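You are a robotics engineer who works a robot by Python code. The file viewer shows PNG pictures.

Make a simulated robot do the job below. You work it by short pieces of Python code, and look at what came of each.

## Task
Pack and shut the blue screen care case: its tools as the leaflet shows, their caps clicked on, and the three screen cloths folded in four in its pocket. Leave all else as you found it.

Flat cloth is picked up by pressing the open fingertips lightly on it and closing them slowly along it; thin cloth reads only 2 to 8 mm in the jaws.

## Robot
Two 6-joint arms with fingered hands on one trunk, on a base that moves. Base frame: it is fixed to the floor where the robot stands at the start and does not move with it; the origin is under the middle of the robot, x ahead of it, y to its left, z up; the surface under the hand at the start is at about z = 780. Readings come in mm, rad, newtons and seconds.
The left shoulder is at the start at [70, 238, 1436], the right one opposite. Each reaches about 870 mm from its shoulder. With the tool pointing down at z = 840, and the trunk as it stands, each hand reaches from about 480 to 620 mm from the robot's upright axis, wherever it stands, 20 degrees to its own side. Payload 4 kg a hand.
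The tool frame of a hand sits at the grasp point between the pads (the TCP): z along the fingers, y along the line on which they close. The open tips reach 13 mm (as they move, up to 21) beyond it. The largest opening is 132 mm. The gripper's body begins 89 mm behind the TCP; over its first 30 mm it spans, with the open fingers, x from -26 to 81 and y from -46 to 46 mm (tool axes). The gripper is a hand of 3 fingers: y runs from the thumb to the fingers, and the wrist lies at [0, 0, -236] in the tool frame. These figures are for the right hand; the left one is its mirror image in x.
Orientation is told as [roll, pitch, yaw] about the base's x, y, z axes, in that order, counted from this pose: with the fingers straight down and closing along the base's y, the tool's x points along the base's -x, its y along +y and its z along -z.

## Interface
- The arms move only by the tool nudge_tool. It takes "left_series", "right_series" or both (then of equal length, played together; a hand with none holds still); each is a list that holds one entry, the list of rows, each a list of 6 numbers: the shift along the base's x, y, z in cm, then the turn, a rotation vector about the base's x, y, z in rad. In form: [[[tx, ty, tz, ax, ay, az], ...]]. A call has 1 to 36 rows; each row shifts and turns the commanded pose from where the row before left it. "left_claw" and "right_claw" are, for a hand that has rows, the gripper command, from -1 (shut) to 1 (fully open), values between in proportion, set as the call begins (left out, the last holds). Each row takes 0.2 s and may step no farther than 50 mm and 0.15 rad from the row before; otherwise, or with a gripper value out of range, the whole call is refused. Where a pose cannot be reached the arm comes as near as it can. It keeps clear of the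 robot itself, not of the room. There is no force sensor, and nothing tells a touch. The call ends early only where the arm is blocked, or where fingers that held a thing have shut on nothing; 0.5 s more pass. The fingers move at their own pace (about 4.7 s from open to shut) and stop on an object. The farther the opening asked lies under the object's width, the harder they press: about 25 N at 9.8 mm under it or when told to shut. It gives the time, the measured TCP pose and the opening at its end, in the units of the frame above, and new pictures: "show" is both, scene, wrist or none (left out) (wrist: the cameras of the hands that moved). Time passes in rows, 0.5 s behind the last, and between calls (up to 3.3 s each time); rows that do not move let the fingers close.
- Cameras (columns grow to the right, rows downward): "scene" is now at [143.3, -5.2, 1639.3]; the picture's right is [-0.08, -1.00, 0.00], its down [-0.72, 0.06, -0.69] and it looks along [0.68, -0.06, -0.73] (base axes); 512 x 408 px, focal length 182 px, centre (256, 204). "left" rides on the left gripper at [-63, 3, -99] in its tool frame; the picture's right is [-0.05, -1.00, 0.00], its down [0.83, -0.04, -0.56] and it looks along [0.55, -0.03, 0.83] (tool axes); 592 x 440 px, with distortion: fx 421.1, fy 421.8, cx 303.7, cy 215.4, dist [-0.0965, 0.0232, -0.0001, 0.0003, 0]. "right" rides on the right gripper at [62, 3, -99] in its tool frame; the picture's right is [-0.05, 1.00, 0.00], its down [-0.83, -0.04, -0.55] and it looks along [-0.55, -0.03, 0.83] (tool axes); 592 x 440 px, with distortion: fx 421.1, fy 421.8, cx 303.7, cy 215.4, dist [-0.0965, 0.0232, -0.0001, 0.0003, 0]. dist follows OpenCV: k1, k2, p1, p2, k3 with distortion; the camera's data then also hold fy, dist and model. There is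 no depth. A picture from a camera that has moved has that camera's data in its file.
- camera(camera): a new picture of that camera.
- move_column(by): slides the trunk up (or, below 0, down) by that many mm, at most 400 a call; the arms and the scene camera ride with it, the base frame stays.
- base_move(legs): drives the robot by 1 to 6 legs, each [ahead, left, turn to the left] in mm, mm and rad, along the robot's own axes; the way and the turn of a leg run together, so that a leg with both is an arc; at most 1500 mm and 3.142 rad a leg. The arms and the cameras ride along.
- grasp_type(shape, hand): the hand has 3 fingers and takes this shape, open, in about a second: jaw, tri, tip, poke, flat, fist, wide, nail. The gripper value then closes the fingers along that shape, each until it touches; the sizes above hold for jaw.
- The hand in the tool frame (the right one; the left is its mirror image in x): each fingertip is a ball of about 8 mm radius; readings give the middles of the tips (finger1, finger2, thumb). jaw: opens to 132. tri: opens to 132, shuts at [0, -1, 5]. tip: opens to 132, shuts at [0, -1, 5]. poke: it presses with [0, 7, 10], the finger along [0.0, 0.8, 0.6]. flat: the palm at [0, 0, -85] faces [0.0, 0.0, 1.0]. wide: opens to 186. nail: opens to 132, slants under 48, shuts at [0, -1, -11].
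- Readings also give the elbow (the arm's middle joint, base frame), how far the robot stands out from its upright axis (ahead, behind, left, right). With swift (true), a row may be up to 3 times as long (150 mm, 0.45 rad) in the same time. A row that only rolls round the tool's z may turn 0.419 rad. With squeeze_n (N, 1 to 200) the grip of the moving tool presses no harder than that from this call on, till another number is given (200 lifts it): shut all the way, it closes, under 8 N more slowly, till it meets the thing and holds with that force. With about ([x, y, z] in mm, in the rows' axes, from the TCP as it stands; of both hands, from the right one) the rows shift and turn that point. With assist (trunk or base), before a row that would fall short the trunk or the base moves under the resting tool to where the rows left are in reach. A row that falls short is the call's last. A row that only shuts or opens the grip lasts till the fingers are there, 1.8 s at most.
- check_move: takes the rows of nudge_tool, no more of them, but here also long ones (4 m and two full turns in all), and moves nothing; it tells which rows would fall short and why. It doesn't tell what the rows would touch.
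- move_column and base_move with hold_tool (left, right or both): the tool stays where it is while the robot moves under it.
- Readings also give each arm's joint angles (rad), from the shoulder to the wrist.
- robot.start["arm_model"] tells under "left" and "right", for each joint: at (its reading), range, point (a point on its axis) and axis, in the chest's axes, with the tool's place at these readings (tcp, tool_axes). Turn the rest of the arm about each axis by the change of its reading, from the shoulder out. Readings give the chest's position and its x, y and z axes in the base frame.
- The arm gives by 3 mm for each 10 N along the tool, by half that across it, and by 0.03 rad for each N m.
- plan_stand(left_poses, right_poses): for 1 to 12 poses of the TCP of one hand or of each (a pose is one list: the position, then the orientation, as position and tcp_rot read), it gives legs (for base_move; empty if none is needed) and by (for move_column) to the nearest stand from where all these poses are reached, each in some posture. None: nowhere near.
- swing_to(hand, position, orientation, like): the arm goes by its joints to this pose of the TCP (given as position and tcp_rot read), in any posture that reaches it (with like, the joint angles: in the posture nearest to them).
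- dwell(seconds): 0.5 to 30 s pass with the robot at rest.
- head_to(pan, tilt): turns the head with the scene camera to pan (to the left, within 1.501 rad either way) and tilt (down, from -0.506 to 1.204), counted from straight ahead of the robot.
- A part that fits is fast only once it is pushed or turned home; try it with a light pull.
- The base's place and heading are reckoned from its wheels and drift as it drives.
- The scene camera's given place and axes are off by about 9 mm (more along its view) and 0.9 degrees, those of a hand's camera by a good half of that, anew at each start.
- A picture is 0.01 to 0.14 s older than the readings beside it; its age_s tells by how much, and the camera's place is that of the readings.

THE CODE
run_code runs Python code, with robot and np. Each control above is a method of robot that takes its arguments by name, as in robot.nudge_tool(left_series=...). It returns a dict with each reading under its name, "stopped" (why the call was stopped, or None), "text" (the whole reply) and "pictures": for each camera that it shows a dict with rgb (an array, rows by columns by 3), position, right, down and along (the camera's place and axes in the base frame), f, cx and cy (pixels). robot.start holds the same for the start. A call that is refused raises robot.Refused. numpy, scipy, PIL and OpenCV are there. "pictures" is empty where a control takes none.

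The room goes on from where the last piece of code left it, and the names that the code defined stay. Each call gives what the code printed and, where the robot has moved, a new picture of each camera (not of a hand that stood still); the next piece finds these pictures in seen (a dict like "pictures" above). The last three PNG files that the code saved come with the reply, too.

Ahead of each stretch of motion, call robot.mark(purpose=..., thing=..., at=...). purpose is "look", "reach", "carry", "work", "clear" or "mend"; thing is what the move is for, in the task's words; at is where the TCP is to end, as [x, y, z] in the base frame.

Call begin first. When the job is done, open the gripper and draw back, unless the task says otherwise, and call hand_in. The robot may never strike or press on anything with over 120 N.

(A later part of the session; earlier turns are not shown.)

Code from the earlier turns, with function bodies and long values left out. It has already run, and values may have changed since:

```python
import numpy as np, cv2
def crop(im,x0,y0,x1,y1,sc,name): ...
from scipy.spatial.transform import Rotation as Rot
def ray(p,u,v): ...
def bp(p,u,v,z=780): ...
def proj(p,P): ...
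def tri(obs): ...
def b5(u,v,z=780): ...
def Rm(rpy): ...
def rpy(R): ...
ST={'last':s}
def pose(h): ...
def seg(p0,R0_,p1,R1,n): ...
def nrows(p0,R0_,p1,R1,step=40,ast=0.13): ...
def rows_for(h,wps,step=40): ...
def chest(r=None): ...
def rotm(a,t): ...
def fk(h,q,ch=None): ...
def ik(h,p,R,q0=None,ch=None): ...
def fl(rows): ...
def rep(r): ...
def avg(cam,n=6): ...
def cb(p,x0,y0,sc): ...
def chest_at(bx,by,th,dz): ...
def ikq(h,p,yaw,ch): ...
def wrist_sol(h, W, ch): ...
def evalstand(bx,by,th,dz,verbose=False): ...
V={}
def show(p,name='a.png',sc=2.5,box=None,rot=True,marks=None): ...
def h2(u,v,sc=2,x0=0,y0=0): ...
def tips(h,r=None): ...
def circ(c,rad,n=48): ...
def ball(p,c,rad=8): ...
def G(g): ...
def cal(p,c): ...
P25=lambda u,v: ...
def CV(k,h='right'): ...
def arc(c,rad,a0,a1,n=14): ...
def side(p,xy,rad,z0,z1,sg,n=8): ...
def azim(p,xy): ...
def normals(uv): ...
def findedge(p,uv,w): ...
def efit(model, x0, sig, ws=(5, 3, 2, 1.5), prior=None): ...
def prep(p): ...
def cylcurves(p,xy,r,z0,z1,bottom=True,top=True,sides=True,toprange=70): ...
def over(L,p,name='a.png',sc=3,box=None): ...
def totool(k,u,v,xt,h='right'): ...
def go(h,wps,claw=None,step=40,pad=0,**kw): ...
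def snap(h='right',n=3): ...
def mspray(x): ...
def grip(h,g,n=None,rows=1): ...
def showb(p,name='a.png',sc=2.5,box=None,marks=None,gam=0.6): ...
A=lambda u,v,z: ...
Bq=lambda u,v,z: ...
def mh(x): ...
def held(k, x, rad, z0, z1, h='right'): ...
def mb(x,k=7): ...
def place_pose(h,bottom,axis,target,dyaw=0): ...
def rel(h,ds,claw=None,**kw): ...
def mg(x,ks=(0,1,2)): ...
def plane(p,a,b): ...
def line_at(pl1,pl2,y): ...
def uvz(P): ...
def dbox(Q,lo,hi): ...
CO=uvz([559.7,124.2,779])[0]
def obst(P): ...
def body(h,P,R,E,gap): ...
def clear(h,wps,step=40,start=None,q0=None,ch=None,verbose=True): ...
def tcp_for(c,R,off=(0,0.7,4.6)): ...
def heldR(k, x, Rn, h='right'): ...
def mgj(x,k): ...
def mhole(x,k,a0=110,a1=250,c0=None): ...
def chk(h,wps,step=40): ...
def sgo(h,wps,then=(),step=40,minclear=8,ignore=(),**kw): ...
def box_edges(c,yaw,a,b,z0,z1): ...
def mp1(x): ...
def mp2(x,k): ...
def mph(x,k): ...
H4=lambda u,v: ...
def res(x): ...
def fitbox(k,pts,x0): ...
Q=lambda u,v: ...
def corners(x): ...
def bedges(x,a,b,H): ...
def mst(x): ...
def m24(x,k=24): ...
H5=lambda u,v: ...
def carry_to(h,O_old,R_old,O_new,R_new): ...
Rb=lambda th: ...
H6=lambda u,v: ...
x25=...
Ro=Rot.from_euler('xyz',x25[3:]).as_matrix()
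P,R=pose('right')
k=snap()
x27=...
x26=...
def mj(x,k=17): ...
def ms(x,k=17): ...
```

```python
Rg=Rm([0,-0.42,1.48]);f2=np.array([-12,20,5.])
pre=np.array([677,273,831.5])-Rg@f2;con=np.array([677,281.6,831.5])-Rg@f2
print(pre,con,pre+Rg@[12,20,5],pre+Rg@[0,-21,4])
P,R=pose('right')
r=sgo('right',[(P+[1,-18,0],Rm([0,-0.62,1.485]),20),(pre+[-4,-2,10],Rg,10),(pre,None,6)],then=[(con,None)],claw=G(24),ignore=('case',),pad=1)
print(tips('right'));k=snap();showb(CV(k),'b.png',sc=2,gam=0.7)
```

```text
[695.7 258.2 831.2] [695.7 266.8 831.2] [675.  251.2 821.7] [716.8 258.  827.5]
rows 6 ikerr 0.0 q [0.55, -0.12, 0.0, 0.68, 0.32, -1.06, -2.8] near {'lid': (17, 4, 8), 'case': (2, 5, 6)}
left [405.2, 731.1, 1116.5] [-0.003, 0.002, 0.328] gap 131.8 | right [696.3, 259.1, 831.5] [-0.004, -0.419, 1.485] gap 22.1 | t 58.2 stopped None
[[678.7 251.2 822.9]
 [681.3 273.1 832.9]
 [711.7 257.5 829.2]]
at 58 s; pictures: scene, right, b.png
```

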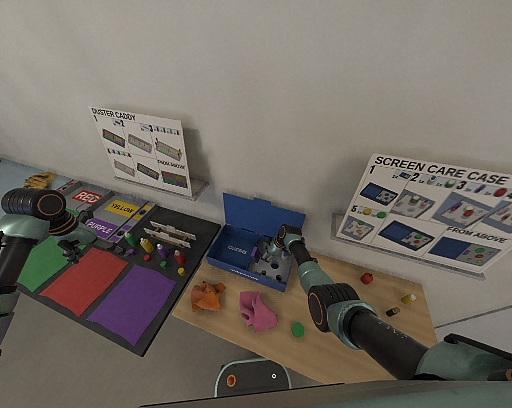

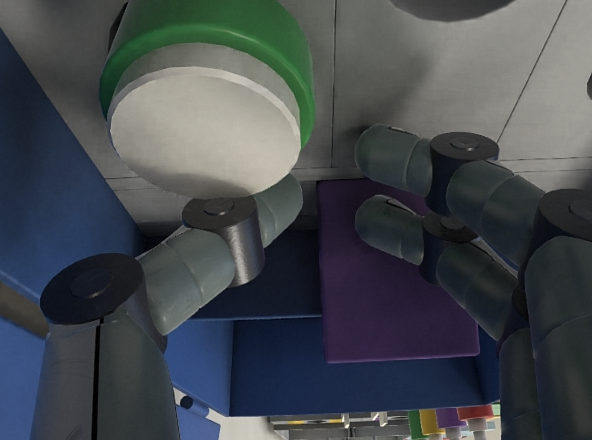

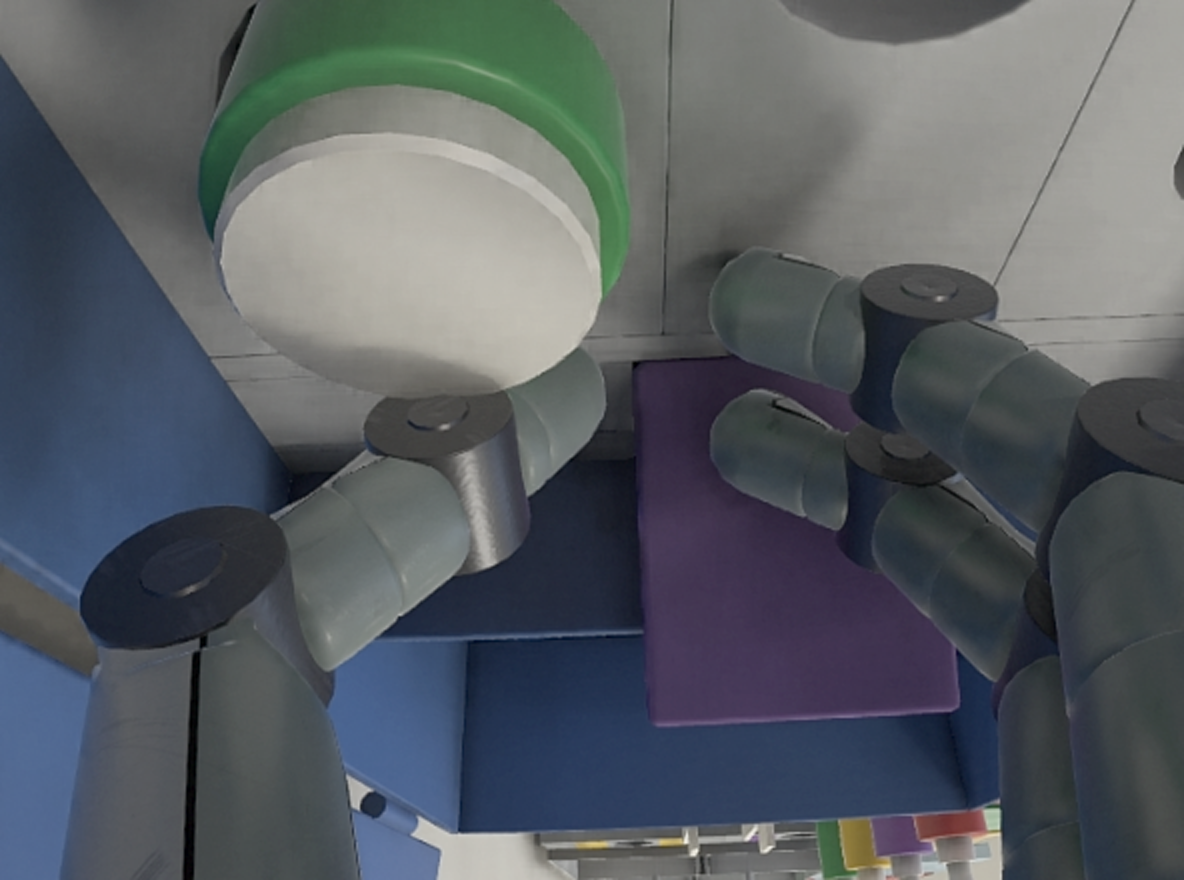

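```python
r=rel('right',[[-2,4,0],[-0.5,2.5,0],[0,2.2,0],[0,0,0]])
print(tips('right'));k=snap();showb(CV(k),'b.png',sc=2,gam=0.7)
r=rel('right',[[-1,-5,1],[-1,-5,2]])
k=snap();print(k);showb(CV(k),'a.png',sc=2,gam=0.7)
```

```text
left [405.1, 730.5, 1116.9] [-0.002, 0.002, 0.328] gap 131.8 | right [693.8, 266.4, 831.9] [-0.002, -0.419, 1.485] gap 25.0 | t 59.5 stopped None
[[672.4 259.2 822.3]
 [675.6 280.8 832. ]
 [715.6 266.4 828.3]]
left [404.3, 731.8, 1116.4] [-0.003, 0.002, 0.328] gap 131.8 | right [691.5, 262.2, 836.1] [-0.005, -0.424, 1.491] gap 25.0 | t 60.7 stopped None
30
at 61 s; pictures: scene, right, b.png, a.png
```

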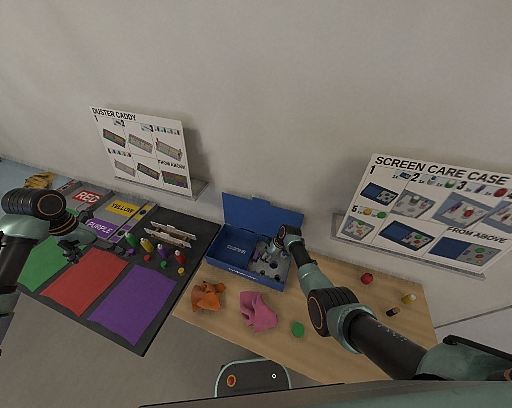

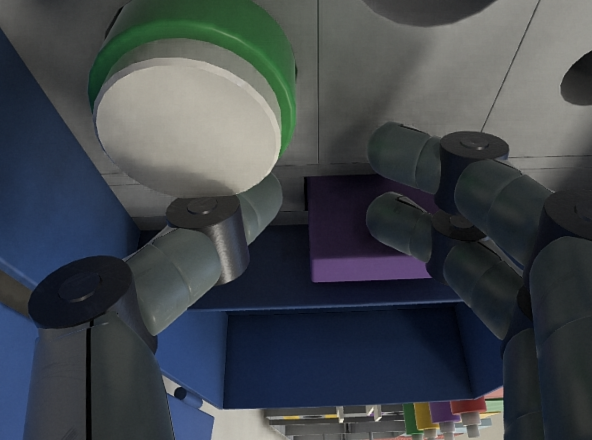

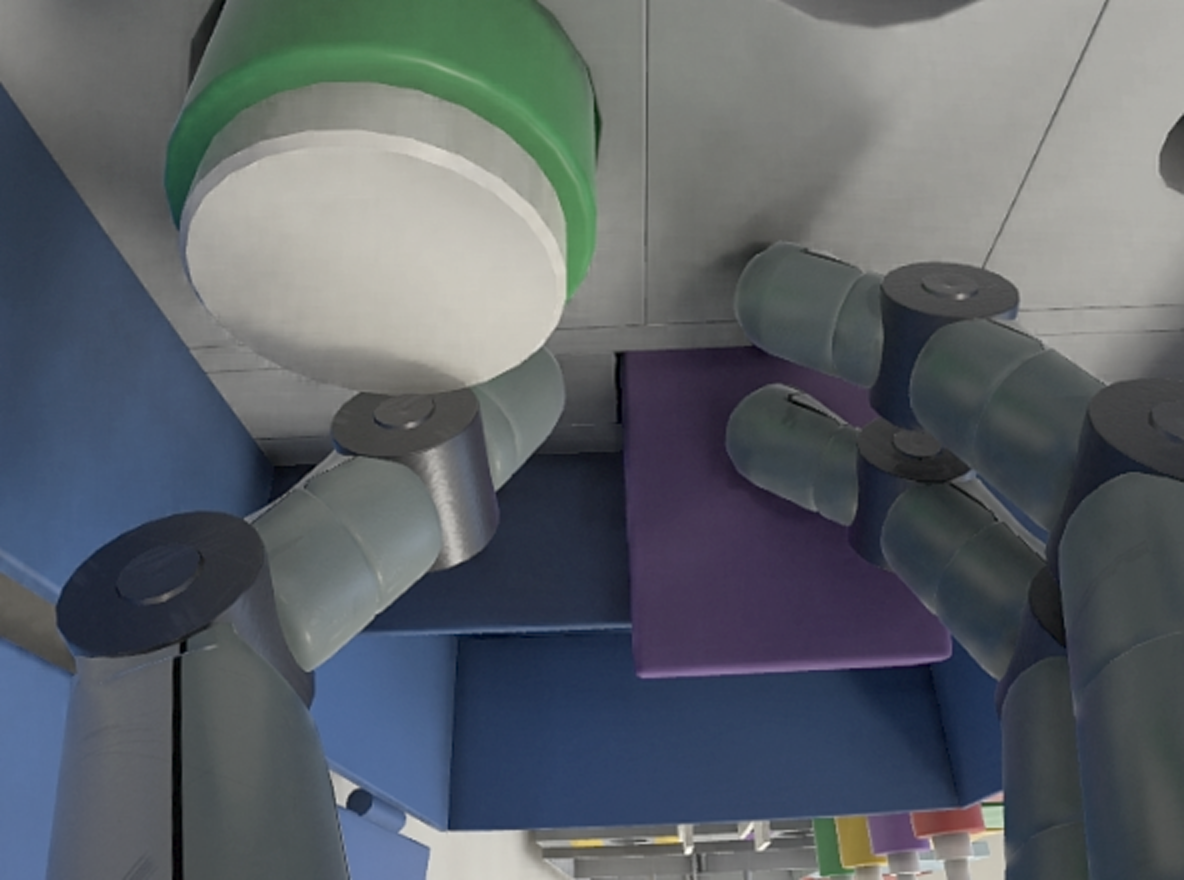

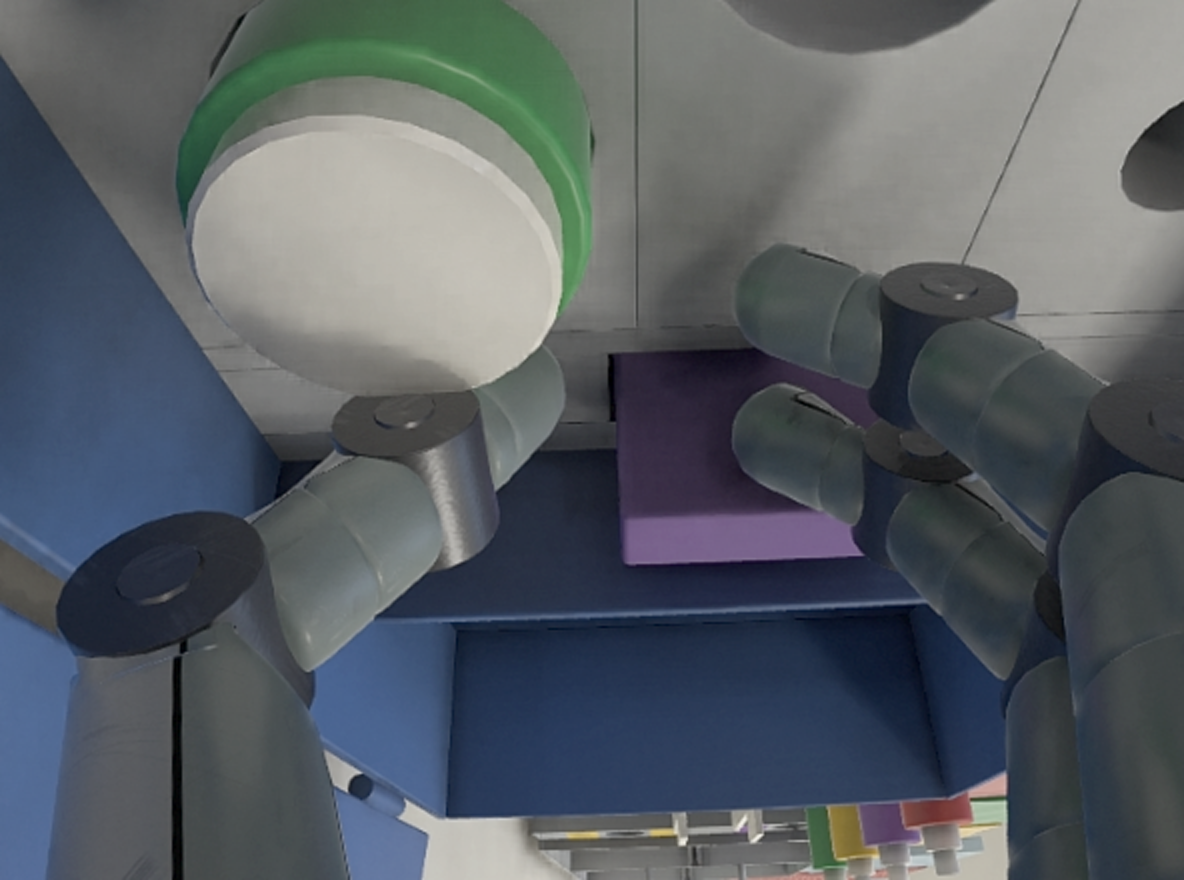

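```python
for kk,pts in((28,[(665,334)]),(29,[(646,325),(616,352)]),(30,[(637,327),(608,354),(1046,-1)])):
    print(kk,V[kk]['position'],[bp(CV(kk),*h2(*u),811.3) for u in pts[:2]])
print(tips('right'))
p=CV(30)
for z in(840,843,846):print(z,bp(p,*h2(622,517),z),bp(p,*h2(626,565),z))
print(ST['last']['text'])
S6=avg('scene');crop(S6['rgb'],200,185,320,300,8,'a.png')
```

```text
28 [683.9 162.7 896.2] [array([693.8, 271.1, 811.3])]
29 [681.4 171.3 896.5] [array([694.1, 277.4, 811.3]), array([699.9, 283.7, 811.3])]
30 [679.4 165.6 900.4] [array([693.9, 277.7, 811.3]), array([699.9, 284.5, 811.3])]
[[671.2 255.1 826.6]
 [672.6 277.  836.1]
 [713.3 262.3 832.5]]
840 [699.2 292.2 840. ] [700.9 312.8 840. ]
843 [698.6 286.1 843. ] [700.2 305.8 843. ]
846 [698. 280. 846.] [699.5 298.7 846. ]
clock: 60.7
left_position: [404.3, 731.8, 1116.4]
left_tcp_rot: [-0.003, 0.002, 0.328]
left_finger_gap: 131.8
left_shape: jaw
left_fingertips: [[-11.8, 74.6, 5.1], [11.8, 73.7, 5.3], [-0.2, -75.2, 4.0]]
left_joint angles: [0.305, 0.829, 0.0, 1.773, 0.89, -2.007, 1.735]
left_elbow: [116.0, 658.0, 1239.0]
right_position: [691.5, 262.2, 836.1]
right_tcp_rot: [-0.005, -0.424, 1.491]
right_finger_gap: 25.0
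right_shape: jaw
right_fingertips: [[11.8, 19.7, 5.0], [-12.1, 20.1, 5.4], [-0.2, -21.7, 4.1]]
right_joint angles: [0.478, -0.108, 0.0, 0.813, 0.316, -1.117, -2.805]
right_elbow: [410.0, 43.0, 1167.0]
right joints allow a turn about the tool's z of: [5.76, -0.175]
trunk travel left (down, up): [-882.0, 58.0]
robot x, y, heading: [111.5, 156.0, 0.33]
stands out: [640.0, 260.0, 550.0, 300.0]
chest position: [116.9, 160.4, 1435.8]
chest axes: [[0.9464, 0.323, -0.0025], [-0.323, 0.9464, -0.002], [0.0017, 0.0028, 1.0]]
head pan, tilt: [-0.084, 0.812]
at 61 s; pictures: a.png
```

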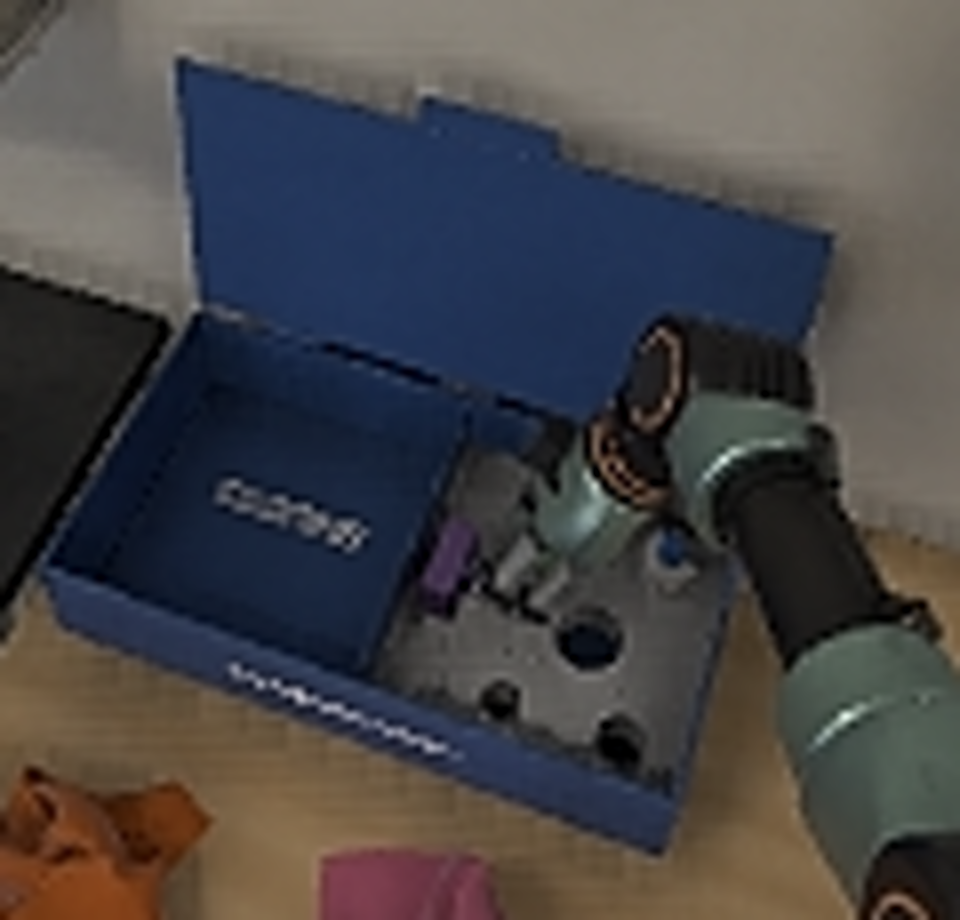

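```python
def mr(x,ks=(0,1,5)):
    L=[]
    for kk in ks:
        p=CV(kk);L+=cylcurves(p,x[:2],x[2],x[3],x[4],top=False,sides=kk!=0)
        a=azim(p,x[:2]);L.append((p,arc([*x[:2],x[4]],x[2],a+120,a+240)))
    return L
print(tri([(CV(0),*h2(478,660,4)),(CV(5),381,402)]),tri([(CV(0),*h2(505,625,4)),(CV(5),379,384)]))
xr=efit(mr,[703,-226,19.8,779.5,818],[5,5,2,.5,6],ws=(6,4,2,1.5));print(xr)
over(mr(xr),CV(5),'a.png',sc=8,box=(320,310,430,415))
over(mr(xr),CV(0),'b.png',sc=8,box=(90,95,190,185))
```

```text
(array([ 705.7, -225.8,  850.2]), [0.1, 0.1]) (array([ 705.5, -225.3,  833.3]), [0.7, 0.7])
rms 0.42
[ 705.8 -225.5   19.8  780.6  818. ]
at 61 s; pictures: a.png, b.png
```

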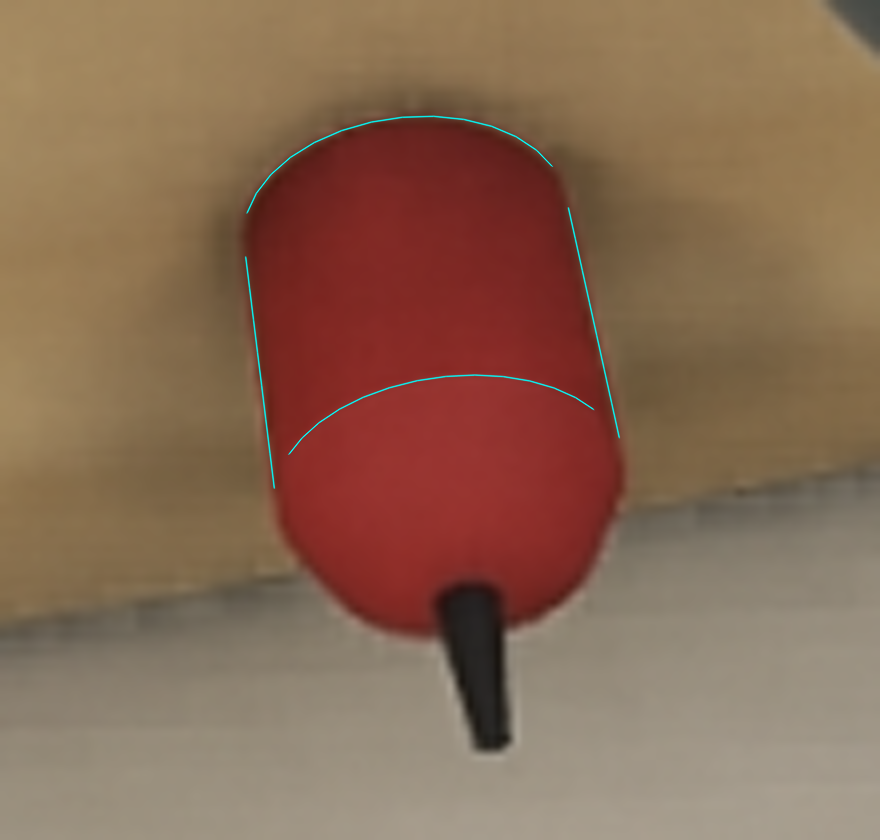

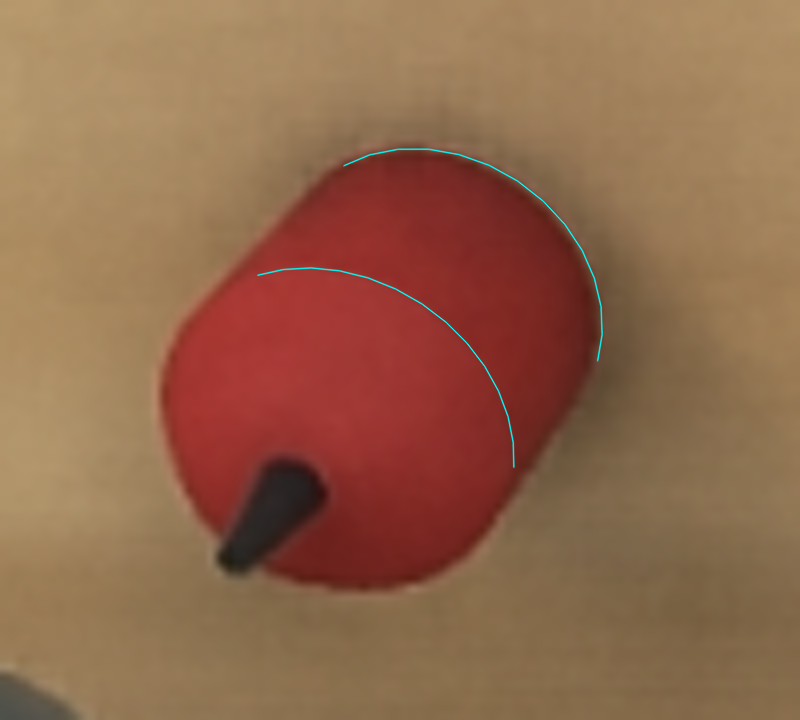

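```python
CO=CO+[0,16,0]
Rg=Rm([0,-0.46,0.0]);pg=tcp_for([707.5,-223.5,812.5],Rg)
P,R=pose('right')
w=[(P+[0,2.5,14],None,14),(P+[-8,-2,60],None,30),([620,150,925],[0,-0.44,1.0],45),([590,-60,915],[0,-0.46,0.35],48),([625,-205,885],Rg,45),([660,-223,856],None,30)]
robot.mark(purpose='reach',thing='red blower',at=pg.tolist())
r=sgo('right',w,then=[(pg,None)],ignore=('case',),claw=G(25))
```

```text
rows 22 ikerr 0.0 q [-0.11, 0.64, 0.0, 1.17, 0.66, -0.69, -1.47] near {'ledge': (15, 21, 0), 'lid': (23, 0, 8), 'case': (13, 0, 6)}
left [405.5, 729.8, 1117.1] [-0.002, 0.002, 0.328] gap 131.8 | right [660.5, -227.1, 854.1] [0.0, -0.454, -0.003] gap 25.0 | t 65.6 stopped None
at 66 s; pictures: scene, right
```

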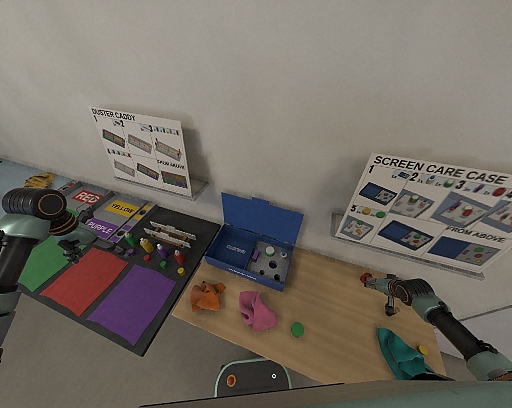

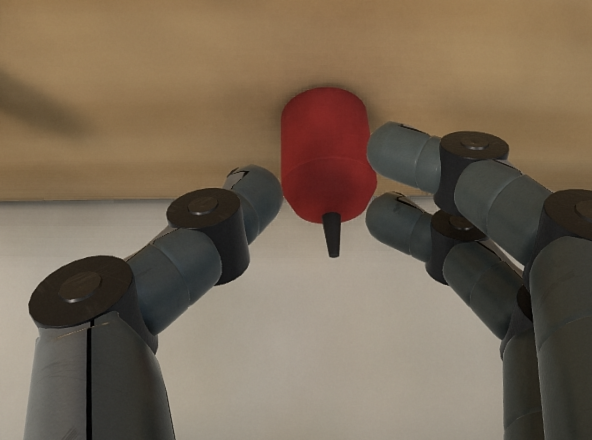

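```python
k=snap();print(k)
xr2=efit(lambda x:mr(x,(k,)),xr+[2,2,0,0,0],[4,4,.3,.3,.5],ws=(8,4,2,1.5));print(xr2)
over(mr(xr2,(k,)),CV(k),'a.png',sc=4,box=(220,60,440,280))
pg=tcp_for([xr2[0],xr2[1],812.5],Rg,(0,0.9,4.6));P,R=pose('right')
assert np.linalg.norm(xr2[:2]-[707.5,-223.5])<4
r=sgo('right',[([675,pg[1],842],Rg,4.2),(pg+[-8,0,7],None,15),(pg,None,7)],claw=G(58),pad=1)
r=grip('right',-1,9)
k=snap();print(k);show(CV(k),'b.png',sc=2)
```

```text
31
rms 0.62
[ 707.4 -224.    20.1  780.6  818.2]
rows 9 ikerr 0.0 q [-0.11, 0.64, 0.0, 1.18, 0.65, -0.7, -1.46] near {'ledge': (15, 7, 0)}
left [405.2, 729.8, 1117.2] [-0.002, 0.002, 0.328] gap 131.8 | right [703.9, -226.1, 816.7] [0.002, -0.461, -0.005] gap 57.9 | t 68.4 stopped None
left [405.2, 729.7, 1117.3] [-0.002, 0.002, 0.328] gap 131.8 | right [703.9, -226.0, 816.8] [0.004, -0.461, -0.005] gap 33.0 | t 70.2 stopped None
[[12.2, 24.9, 4.7], [-12.5, 24.4, 4.6], [0.0, -25.1, 3.8]]
32
at 70 s; pictures: scene, right, a.png, b.png
```

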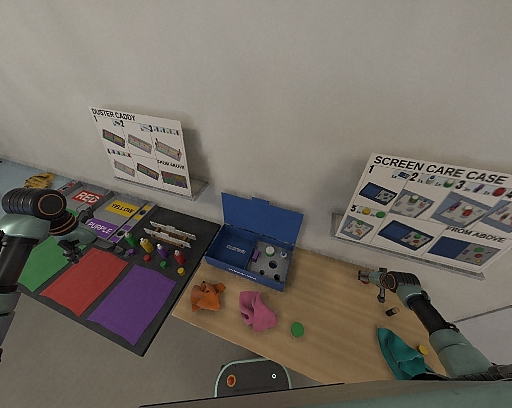

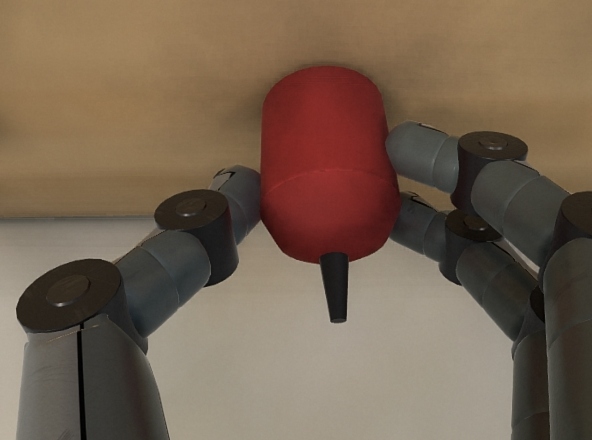

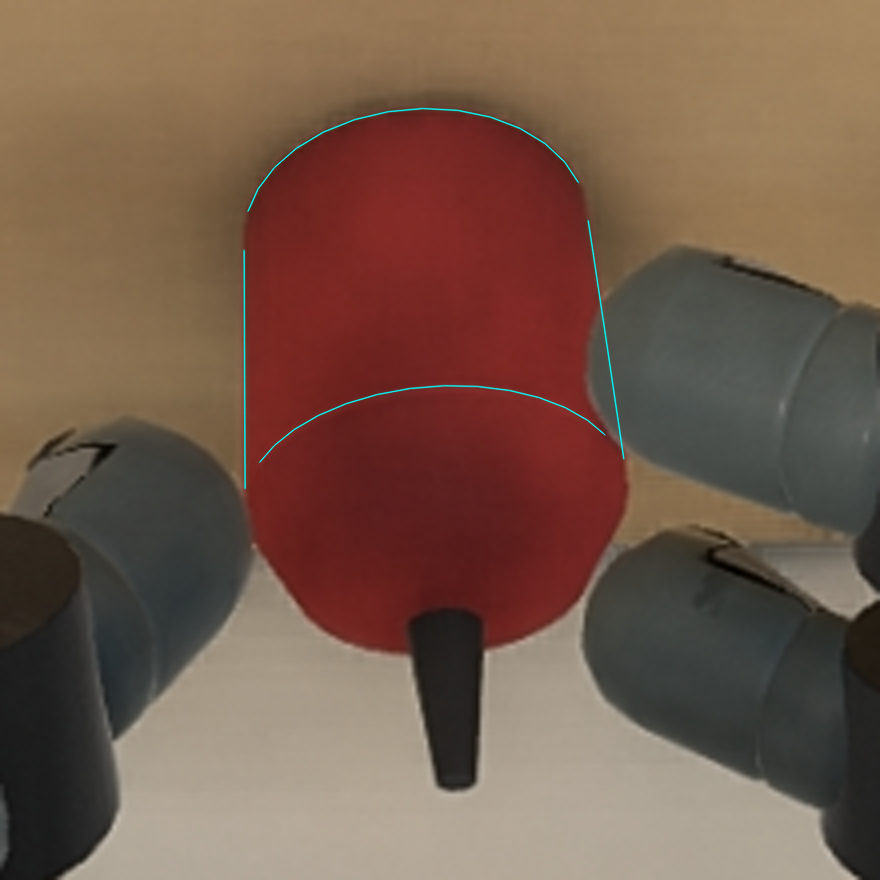

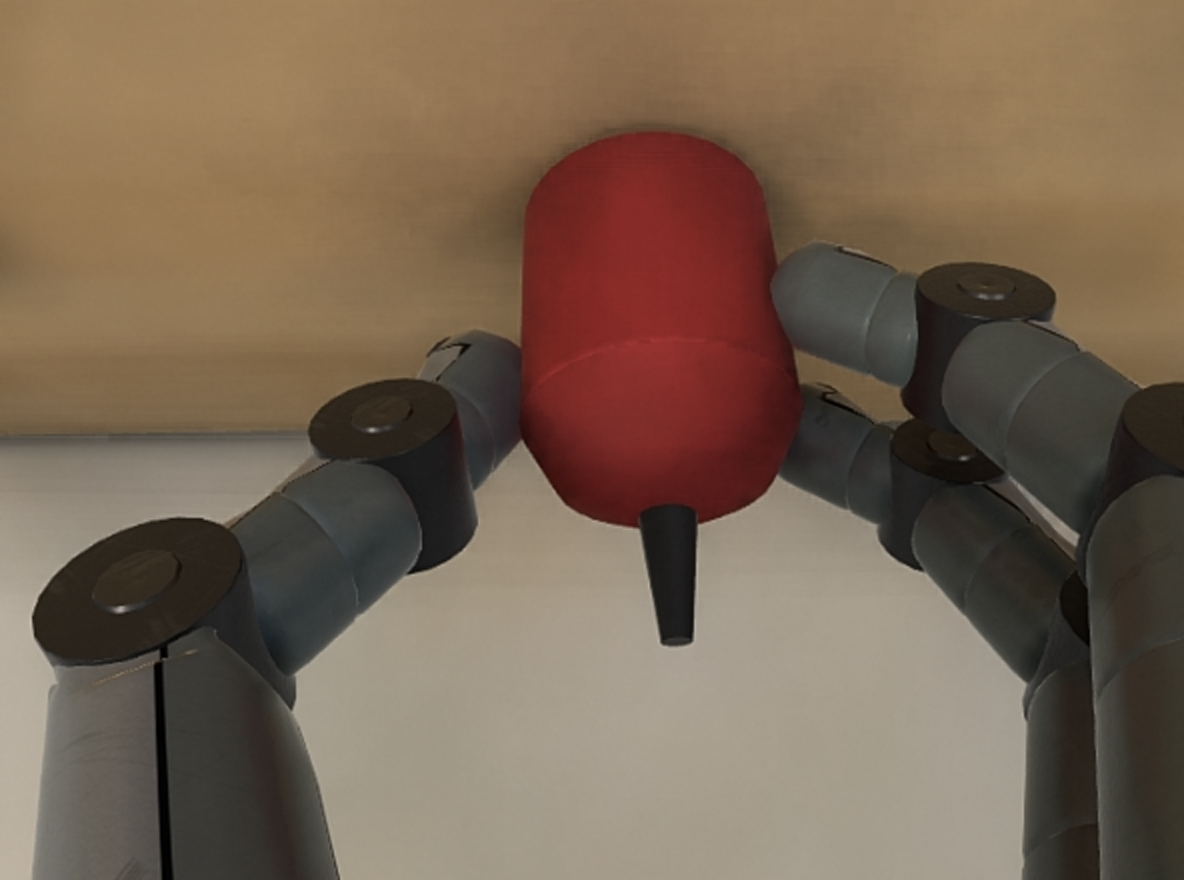

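```python
base=[([690,-220,832],None,16),([630,-190,875],None,42),([590,-50,915],[0,-0.46,0.35],48)]
for nm,hx,zs in(('red',(660,206),(915,830)),('yellow',(604,175),(915,840)),('brush',(608,247),(925,850))):
    for pit,yw in((-0.46,0.5),(-0.46,0.7),(-0.46,0.9),(-0.3,0.9),(-0.3,1.3),(-0.46,1.3),(-0.55,1.4)):
        if nm=='red' and pit!=-0.46: continue
        t=chk('right',base+[([hx[0],hx[1],zs[0]],[0,pit,yw],100),([hx[0],hx[1],zs[1]],None,50)],step=100)
        q,e=ik('right',np.array([*hx,zs[0]]),Rm([0,pit,yw]),[0.3,0,0,1.3,0,-1.3,-2])
        print(nm,pit,yw,np.round(q,2).tolist(),t[:110])
```

```text
red -0.46 0.5 [0.04, -0.28, 0.0, 1.61, -0.19, -1.2, -1.77] right hand would fall short: row 11, 12, 13 (row 11: the arm would meet the robot's body; short by 39.0 mm and
red -0.46 0.7 [0.06, -0.21, 0.0, 1.61, -0.04, -1.24, -1.97] right hand would fall short: row 11 (row 11: the arm would meet the robot's body; short by 5.0 mm and 0.0 rad;
red -0.46 0.9 [0.09, -0.15, 0.0, 1.58, 0.1, -1.29, -2.17] every row is in reach
red -0.46 1.3 [0.18, -0.06, 0.0, 1.48, 0.32, -1.4, -2.55] every row is in reach
yellow -0.46 0.5 [-0.16, -0.3, 0.0, 1.82, -0.19, -1.21, -1.83] right hand would fall short: row 11, 12, 13 (row 11: the arm would meet the robot's body; short by 34.0 mm and
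yellow -0.46 0.7 [-0.14, -0.23, 0.0, 1.82, -0.03, -1.26, -2.02] right hand would fall short: row 11 (row 11: the arm would meet the robot's body; short by 8.0 mm and 0.017 ra
yellow -0.46 0.9 [-0.11, -0.15, 0.0, 1.8, 0.11, -1.32, -2.2] every row is in reach
yellow -0.3 0.9 [-0.01, -0.21, 0.0, 1.74, -0.04, -1.48, -2.17] every row is in reach
yellow -0.3 1.3 [0.05, -0.13, 0.0, 1.68, 0.11, -1.56, -2.54] every row is in reach
yellow -0.46 1.3 [-0.02, -0.04, 0.0, 1.72, 0.34, -1.44, -2.55] every row is in reach
yellow -0.55 1.4 [-0.02, 0.03, 0.0, 1.69, 0.51, -1.4, -2.66] every row is in reach
brush -0.46 0.5 [-0.05, -0.4, 0.0, 1.69, -0.23, -1.21, -1.83] right hand would fall short: row 10, 11, 12, 13 (row 10: the arm would meet the robot's body; short by 14.0 mm
brush -0.46 0.7 [-0.05, -0.4, 0.0, 1.7, -0.19, -1.23, -2.03] right hand would fall short: row 11, 12, 13 (row 11: the arm would meet the robot's body; short by 95.0 mm and
brush -0.46 0.9 [-0.02, -0.36, 0.0, 1.7, -0.09, -1.29, -2.21] right hand would fall short: row 12, 13, 14, 15 (row 12: the arm would meet the robot's body; short by 12.0 mm
brush -0.3 0.9 [0.08, -0.39, 0.0, 1.61, -0.23, -1.43, -2.16] right hand would fall short: row 12, 13, 14, 15 (row 12: the arm would meet the robot's body; short by 27.0 mm
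brush -0.3 1.3 [0.14, -0.31, 0.0, 1.56, -0.07, -1.53, -2.53] right hand would fall short: row 15, 16 (row 15: the arm would meet the robot's body; short by 19.0 mm and 0.0
brush -0.46 1.3 [0.07, -0.24, 0.0, 1.62, 0.14, -1.43, -2.56] right hand would fall short: row 16 (row 16: the arm would meet the robot's body; short by 20.0 mm and 0.07 ra
brush -0.55 1.4 [0.07, -0.17, 0.0, 1.61, 0.31, -1.41, -2.66] every row is in reach
at 70 s; pictures: scene
```

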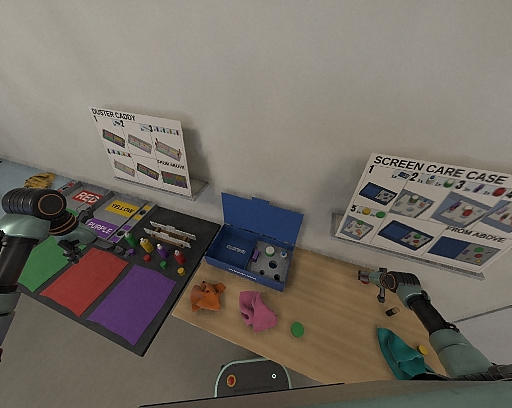

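```python
Pg,Rg=pose('right');Rn=Rg.T;x0r=np.r_[Rg.T@(np.array([707.4,-224,780.6])-Pg),0,0]
robot.mark(purpose='carry',thing='red blower',at=[660,206,830])
r=sgo('right',[([692,-224,832],None,16),([630,-190,875],None,42),([585,-50,920],[0,-0.46,0.1],48)])
r=robot.base_move(legs=[[0,0,0.2]]);rep(r)
r=sgo('right',[([625,140,920],[0,-0.46,0.3],45),([655,203,900],[0,-0.46,0.33],35),([659,205,878],None,22)],then=[([660,206,830],None)],ignore=('case',))
k=snap();print(k,r['right_fingertips'])
def mrh(x,k):
    q,O,Ro=heldR(k,x,Rn);a=azim(q,[0,0])
    return [(q,arc([0,0,0],20.1,a+110,a+250)),(q,side(q,[0,0],20.1,2,28,-1)),(q,side(q,[0,0],20.1,2,22,1)),(q,arc([0,0,37.6],20.1,a+120,a+240)),(q,arc([0,0,69.6],2.0,a-70,a+70,6))]
xj=efit(lambda x:mrh(x,k),x0r,[2,2,.5,.04,.04])
q,O,Ro=heldR(k,xj,Rn);print(xj-x0r,'bottom',O,'axis',np.degrees(Ro[:2,2]))
showb(CV(k),sc=2.5,marks=[circ([661.5,207,811.5],21.3)]+[O+c@Ro.T for q_,c in mrh(xj,k)],gam=0.7)
```

```text
rows 8 ikerr 0.0 q [-0.46, 0.44, 0.0, 2.06, 0.18, -1.15, -1.09] near {'ledge': (15, 0, 0)}
left [405.4, 730.1, 1116.9] [-0.002, 0.002, 0.328] gap 131.8 | right [585.7, -49.5, 920.3] [0.005, -0.461, 0.096] gap 33.0 | t 72.4 stopped None
left [285.1, 776.2, 1117.2] [-0.002, 0.002, 0.529] gap 131.8 | right [618.6, 48.2, 919.8] [0.004, -0.459, 0.298] gap 33.0 | t 73.8 stopped None
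rows 10 ikerr 0.0 q [-0.04, -0.07, 0.0, 1.47, -0.18, -0.98, -1.32] near {'case': (-1, 9, 6)}
left [284.2, 777.1, 1116.8] [-0.002, 0.002, 0.529] gap 131.8 | right [658.0, 205.8, 878.2] [-0.003, -0.459, 0.33] gap 33.0 | t 75.8 stopped None
33 [[12.2, 24.9, 4.7], [-12.5, 24.4, 4.6], [0.0, -25.1, 3.8]]
rms 0.4
[-1.  -0.7 -0.5  0.  -0. ] bottom [661.5 208.2 842.8] axis [-1.3 -0.1]
at 76 s; pictures: scene, right, left, a.png
```

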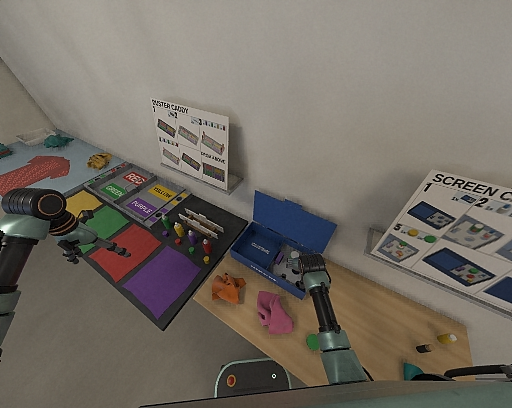

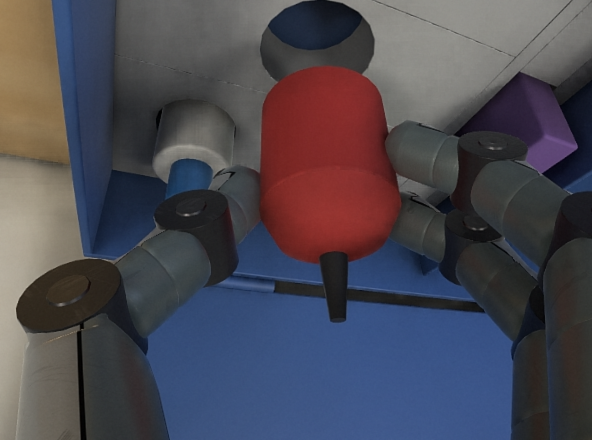

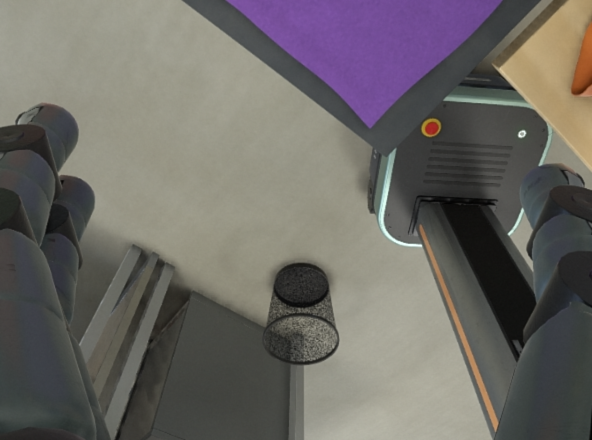

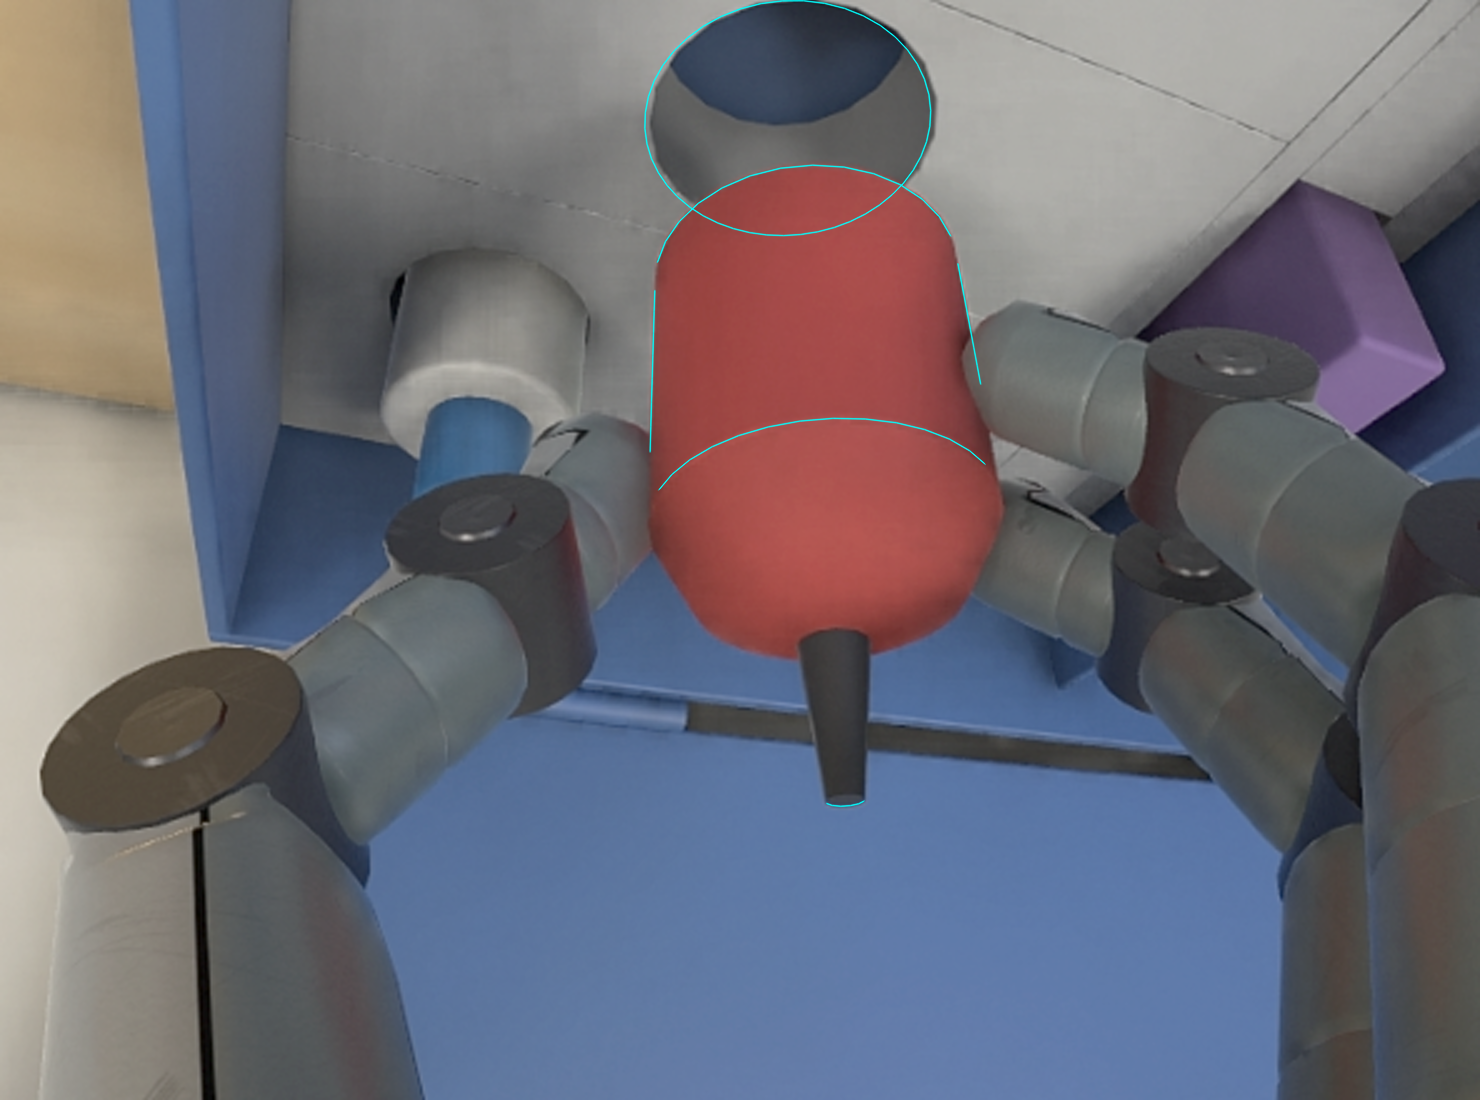

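```python
xo=efit(lambda x:mhole(x,k,60,300),[661.5,207.7,21.3],[4,4,.5],ws=(4,2,1.5));print('hole',xo)
pt,Rt=place_pose('right',O,Ro[:,2],[xo[0],xo[1],815.5]);print(pt)
r=sgo('right',[(pt+[0,0,8],Rt,12),(pt,None,8)],ignore=('case',),pad=1)
k=snap();print(k,r['right_fingertips'])
xj=efit(lambda x:mrh(x,k),xj,[1,1,.3,.02,.02],ws=(3,2,1.5))
q,O,Ro=heldR(k,xj,Rn);print('bottom',O,'axis',np.degrees(Ro[:2,2]))
xo=efit(lambda x:mhole(x,k,125,235),xo,[4,4,.15],ws=(3,2,1.5));print('hole',xo)
showb(CV(k),sc=6,box=(230,30,430,180),marks=[circ([*xo[:2],811.5],xo[2])]+[O+c@Ro.T for q_,c in mrh(xj,k)],gam=0.7)
```

```text
rms 0.28
hole [661.1 207.7  21.3]
[658.4 205.4 850.9]
rows 3 ikerr 0.0 q [-0.05, -0.07, 0.0, 1.55, -0.17, -1.08, -1.34] near {'case': (21, 2, 6)}
left [284.5, 777.2, 1116.7] [-0.004, 0.002, 0.529] gap 131.8 | right [658.6, 205.7, 851.2] [0.0, -0.44, 0.326] gap 33.0 | t 76.6 stopped None
34 [[12.2, 24.9, 4.7], [-12.5, 24.4, 4.6], [0.0, -25.1, 3.8]]
rms 0.45
bottom [661.2 207.8 815.7] axis [0.1 0.1]
rms 0.31
hole [661.  207.8  21.3]
at 77 s; pictures: scene, right, a.png
```

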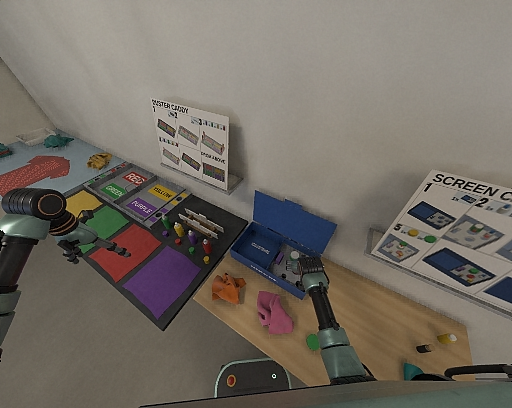

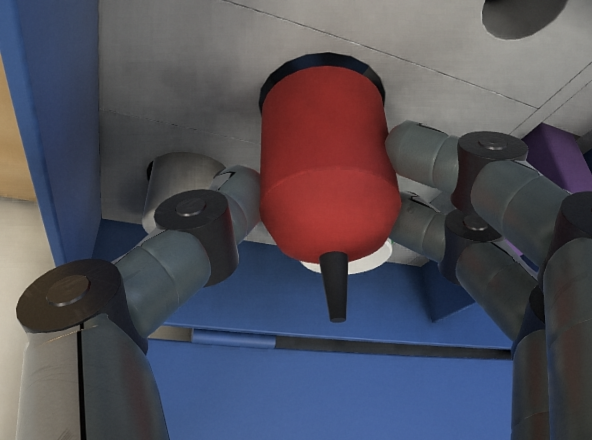

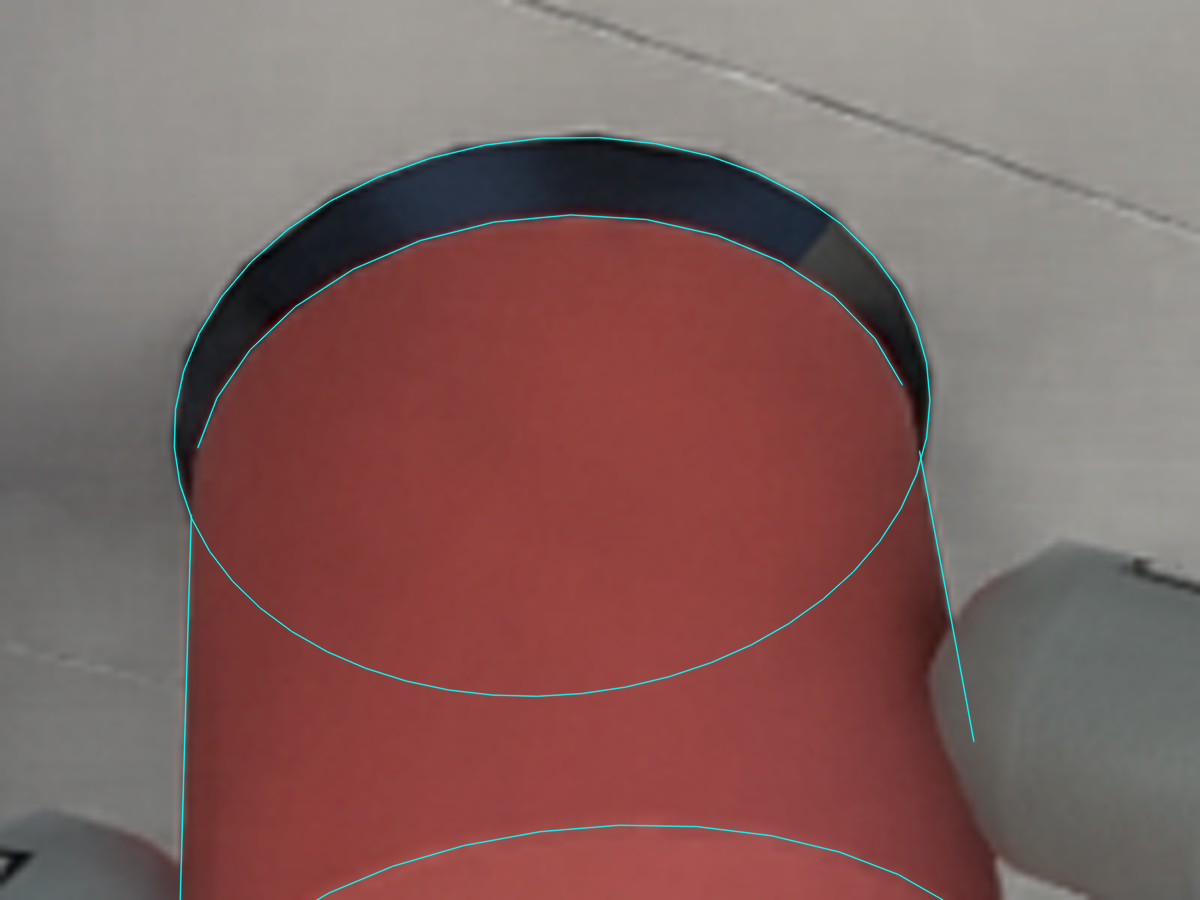

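```python
def shift_in_hand(k0,k1,box):
    x0,y0,x1,y1=box;f=lambda k:(lambda a:(a[...,0]-a[...,2])/(a.sum(2)+30))(V[k]['rgb'].astype(np.float32)) if False else (lambda a:a/(a.sum(2,keepdims=True)+30))(V[k]['rgb'].astype(np.float32))
    T=f(k0)[y0:y1,x0:x1];I=f(k1)[y0-40:y1+40,x0-40:x1+40];m=cv2.matchTemplate(I,T,cv2.TM_SQDIFF);l=cv2.minMaxLoc(m)[2];return np.array(l)-40
k0=k
r=rel('right',[[-0.1,0,-3],[0,0,-4],[0,0,-6],[0,0,-6.5]])
k=snap();d=shift_in_hand(k0,k,(300,150,370,330));print(d,r['right_fingertips'])
showb(CV(k),'b.png',sc=2,gam=0.7)
if np.abs(d).max()<=2:
    robot.mark(purpose='clear',thing='red blower',at=[650,200,890])
    r=grip('right',G(47));k=snap();print(k)
```

```text
left [284.3, 777.2, 1116.8] [-0.002, 0.002, 0.529] gap 131.8 | right [657.9, 205.1, 831.7] [0.0, -0.44, 0.328] gap 33.0 | t 77.7 stopped None
[0 1] [[12.2, 24.9, 4.7], [-12.5, 24.4, 4.6], [0.0, -25.1, 3.8]]
left [284.2, 777.1, 1116.8] [-0.002, 0.002, 0.529] gap 131.8 | right [658.9, 205.0, 831.6] [0.0, -0.44, 0.328] gap 47.0 | t 79.2 stopped None
[[12.1, 32.3, 5.1], [-12.0, 31.0, 4.8], [-0.1, -31.5, 4.2]]
36
at 79 s; pictures: scene, right, b.png
```

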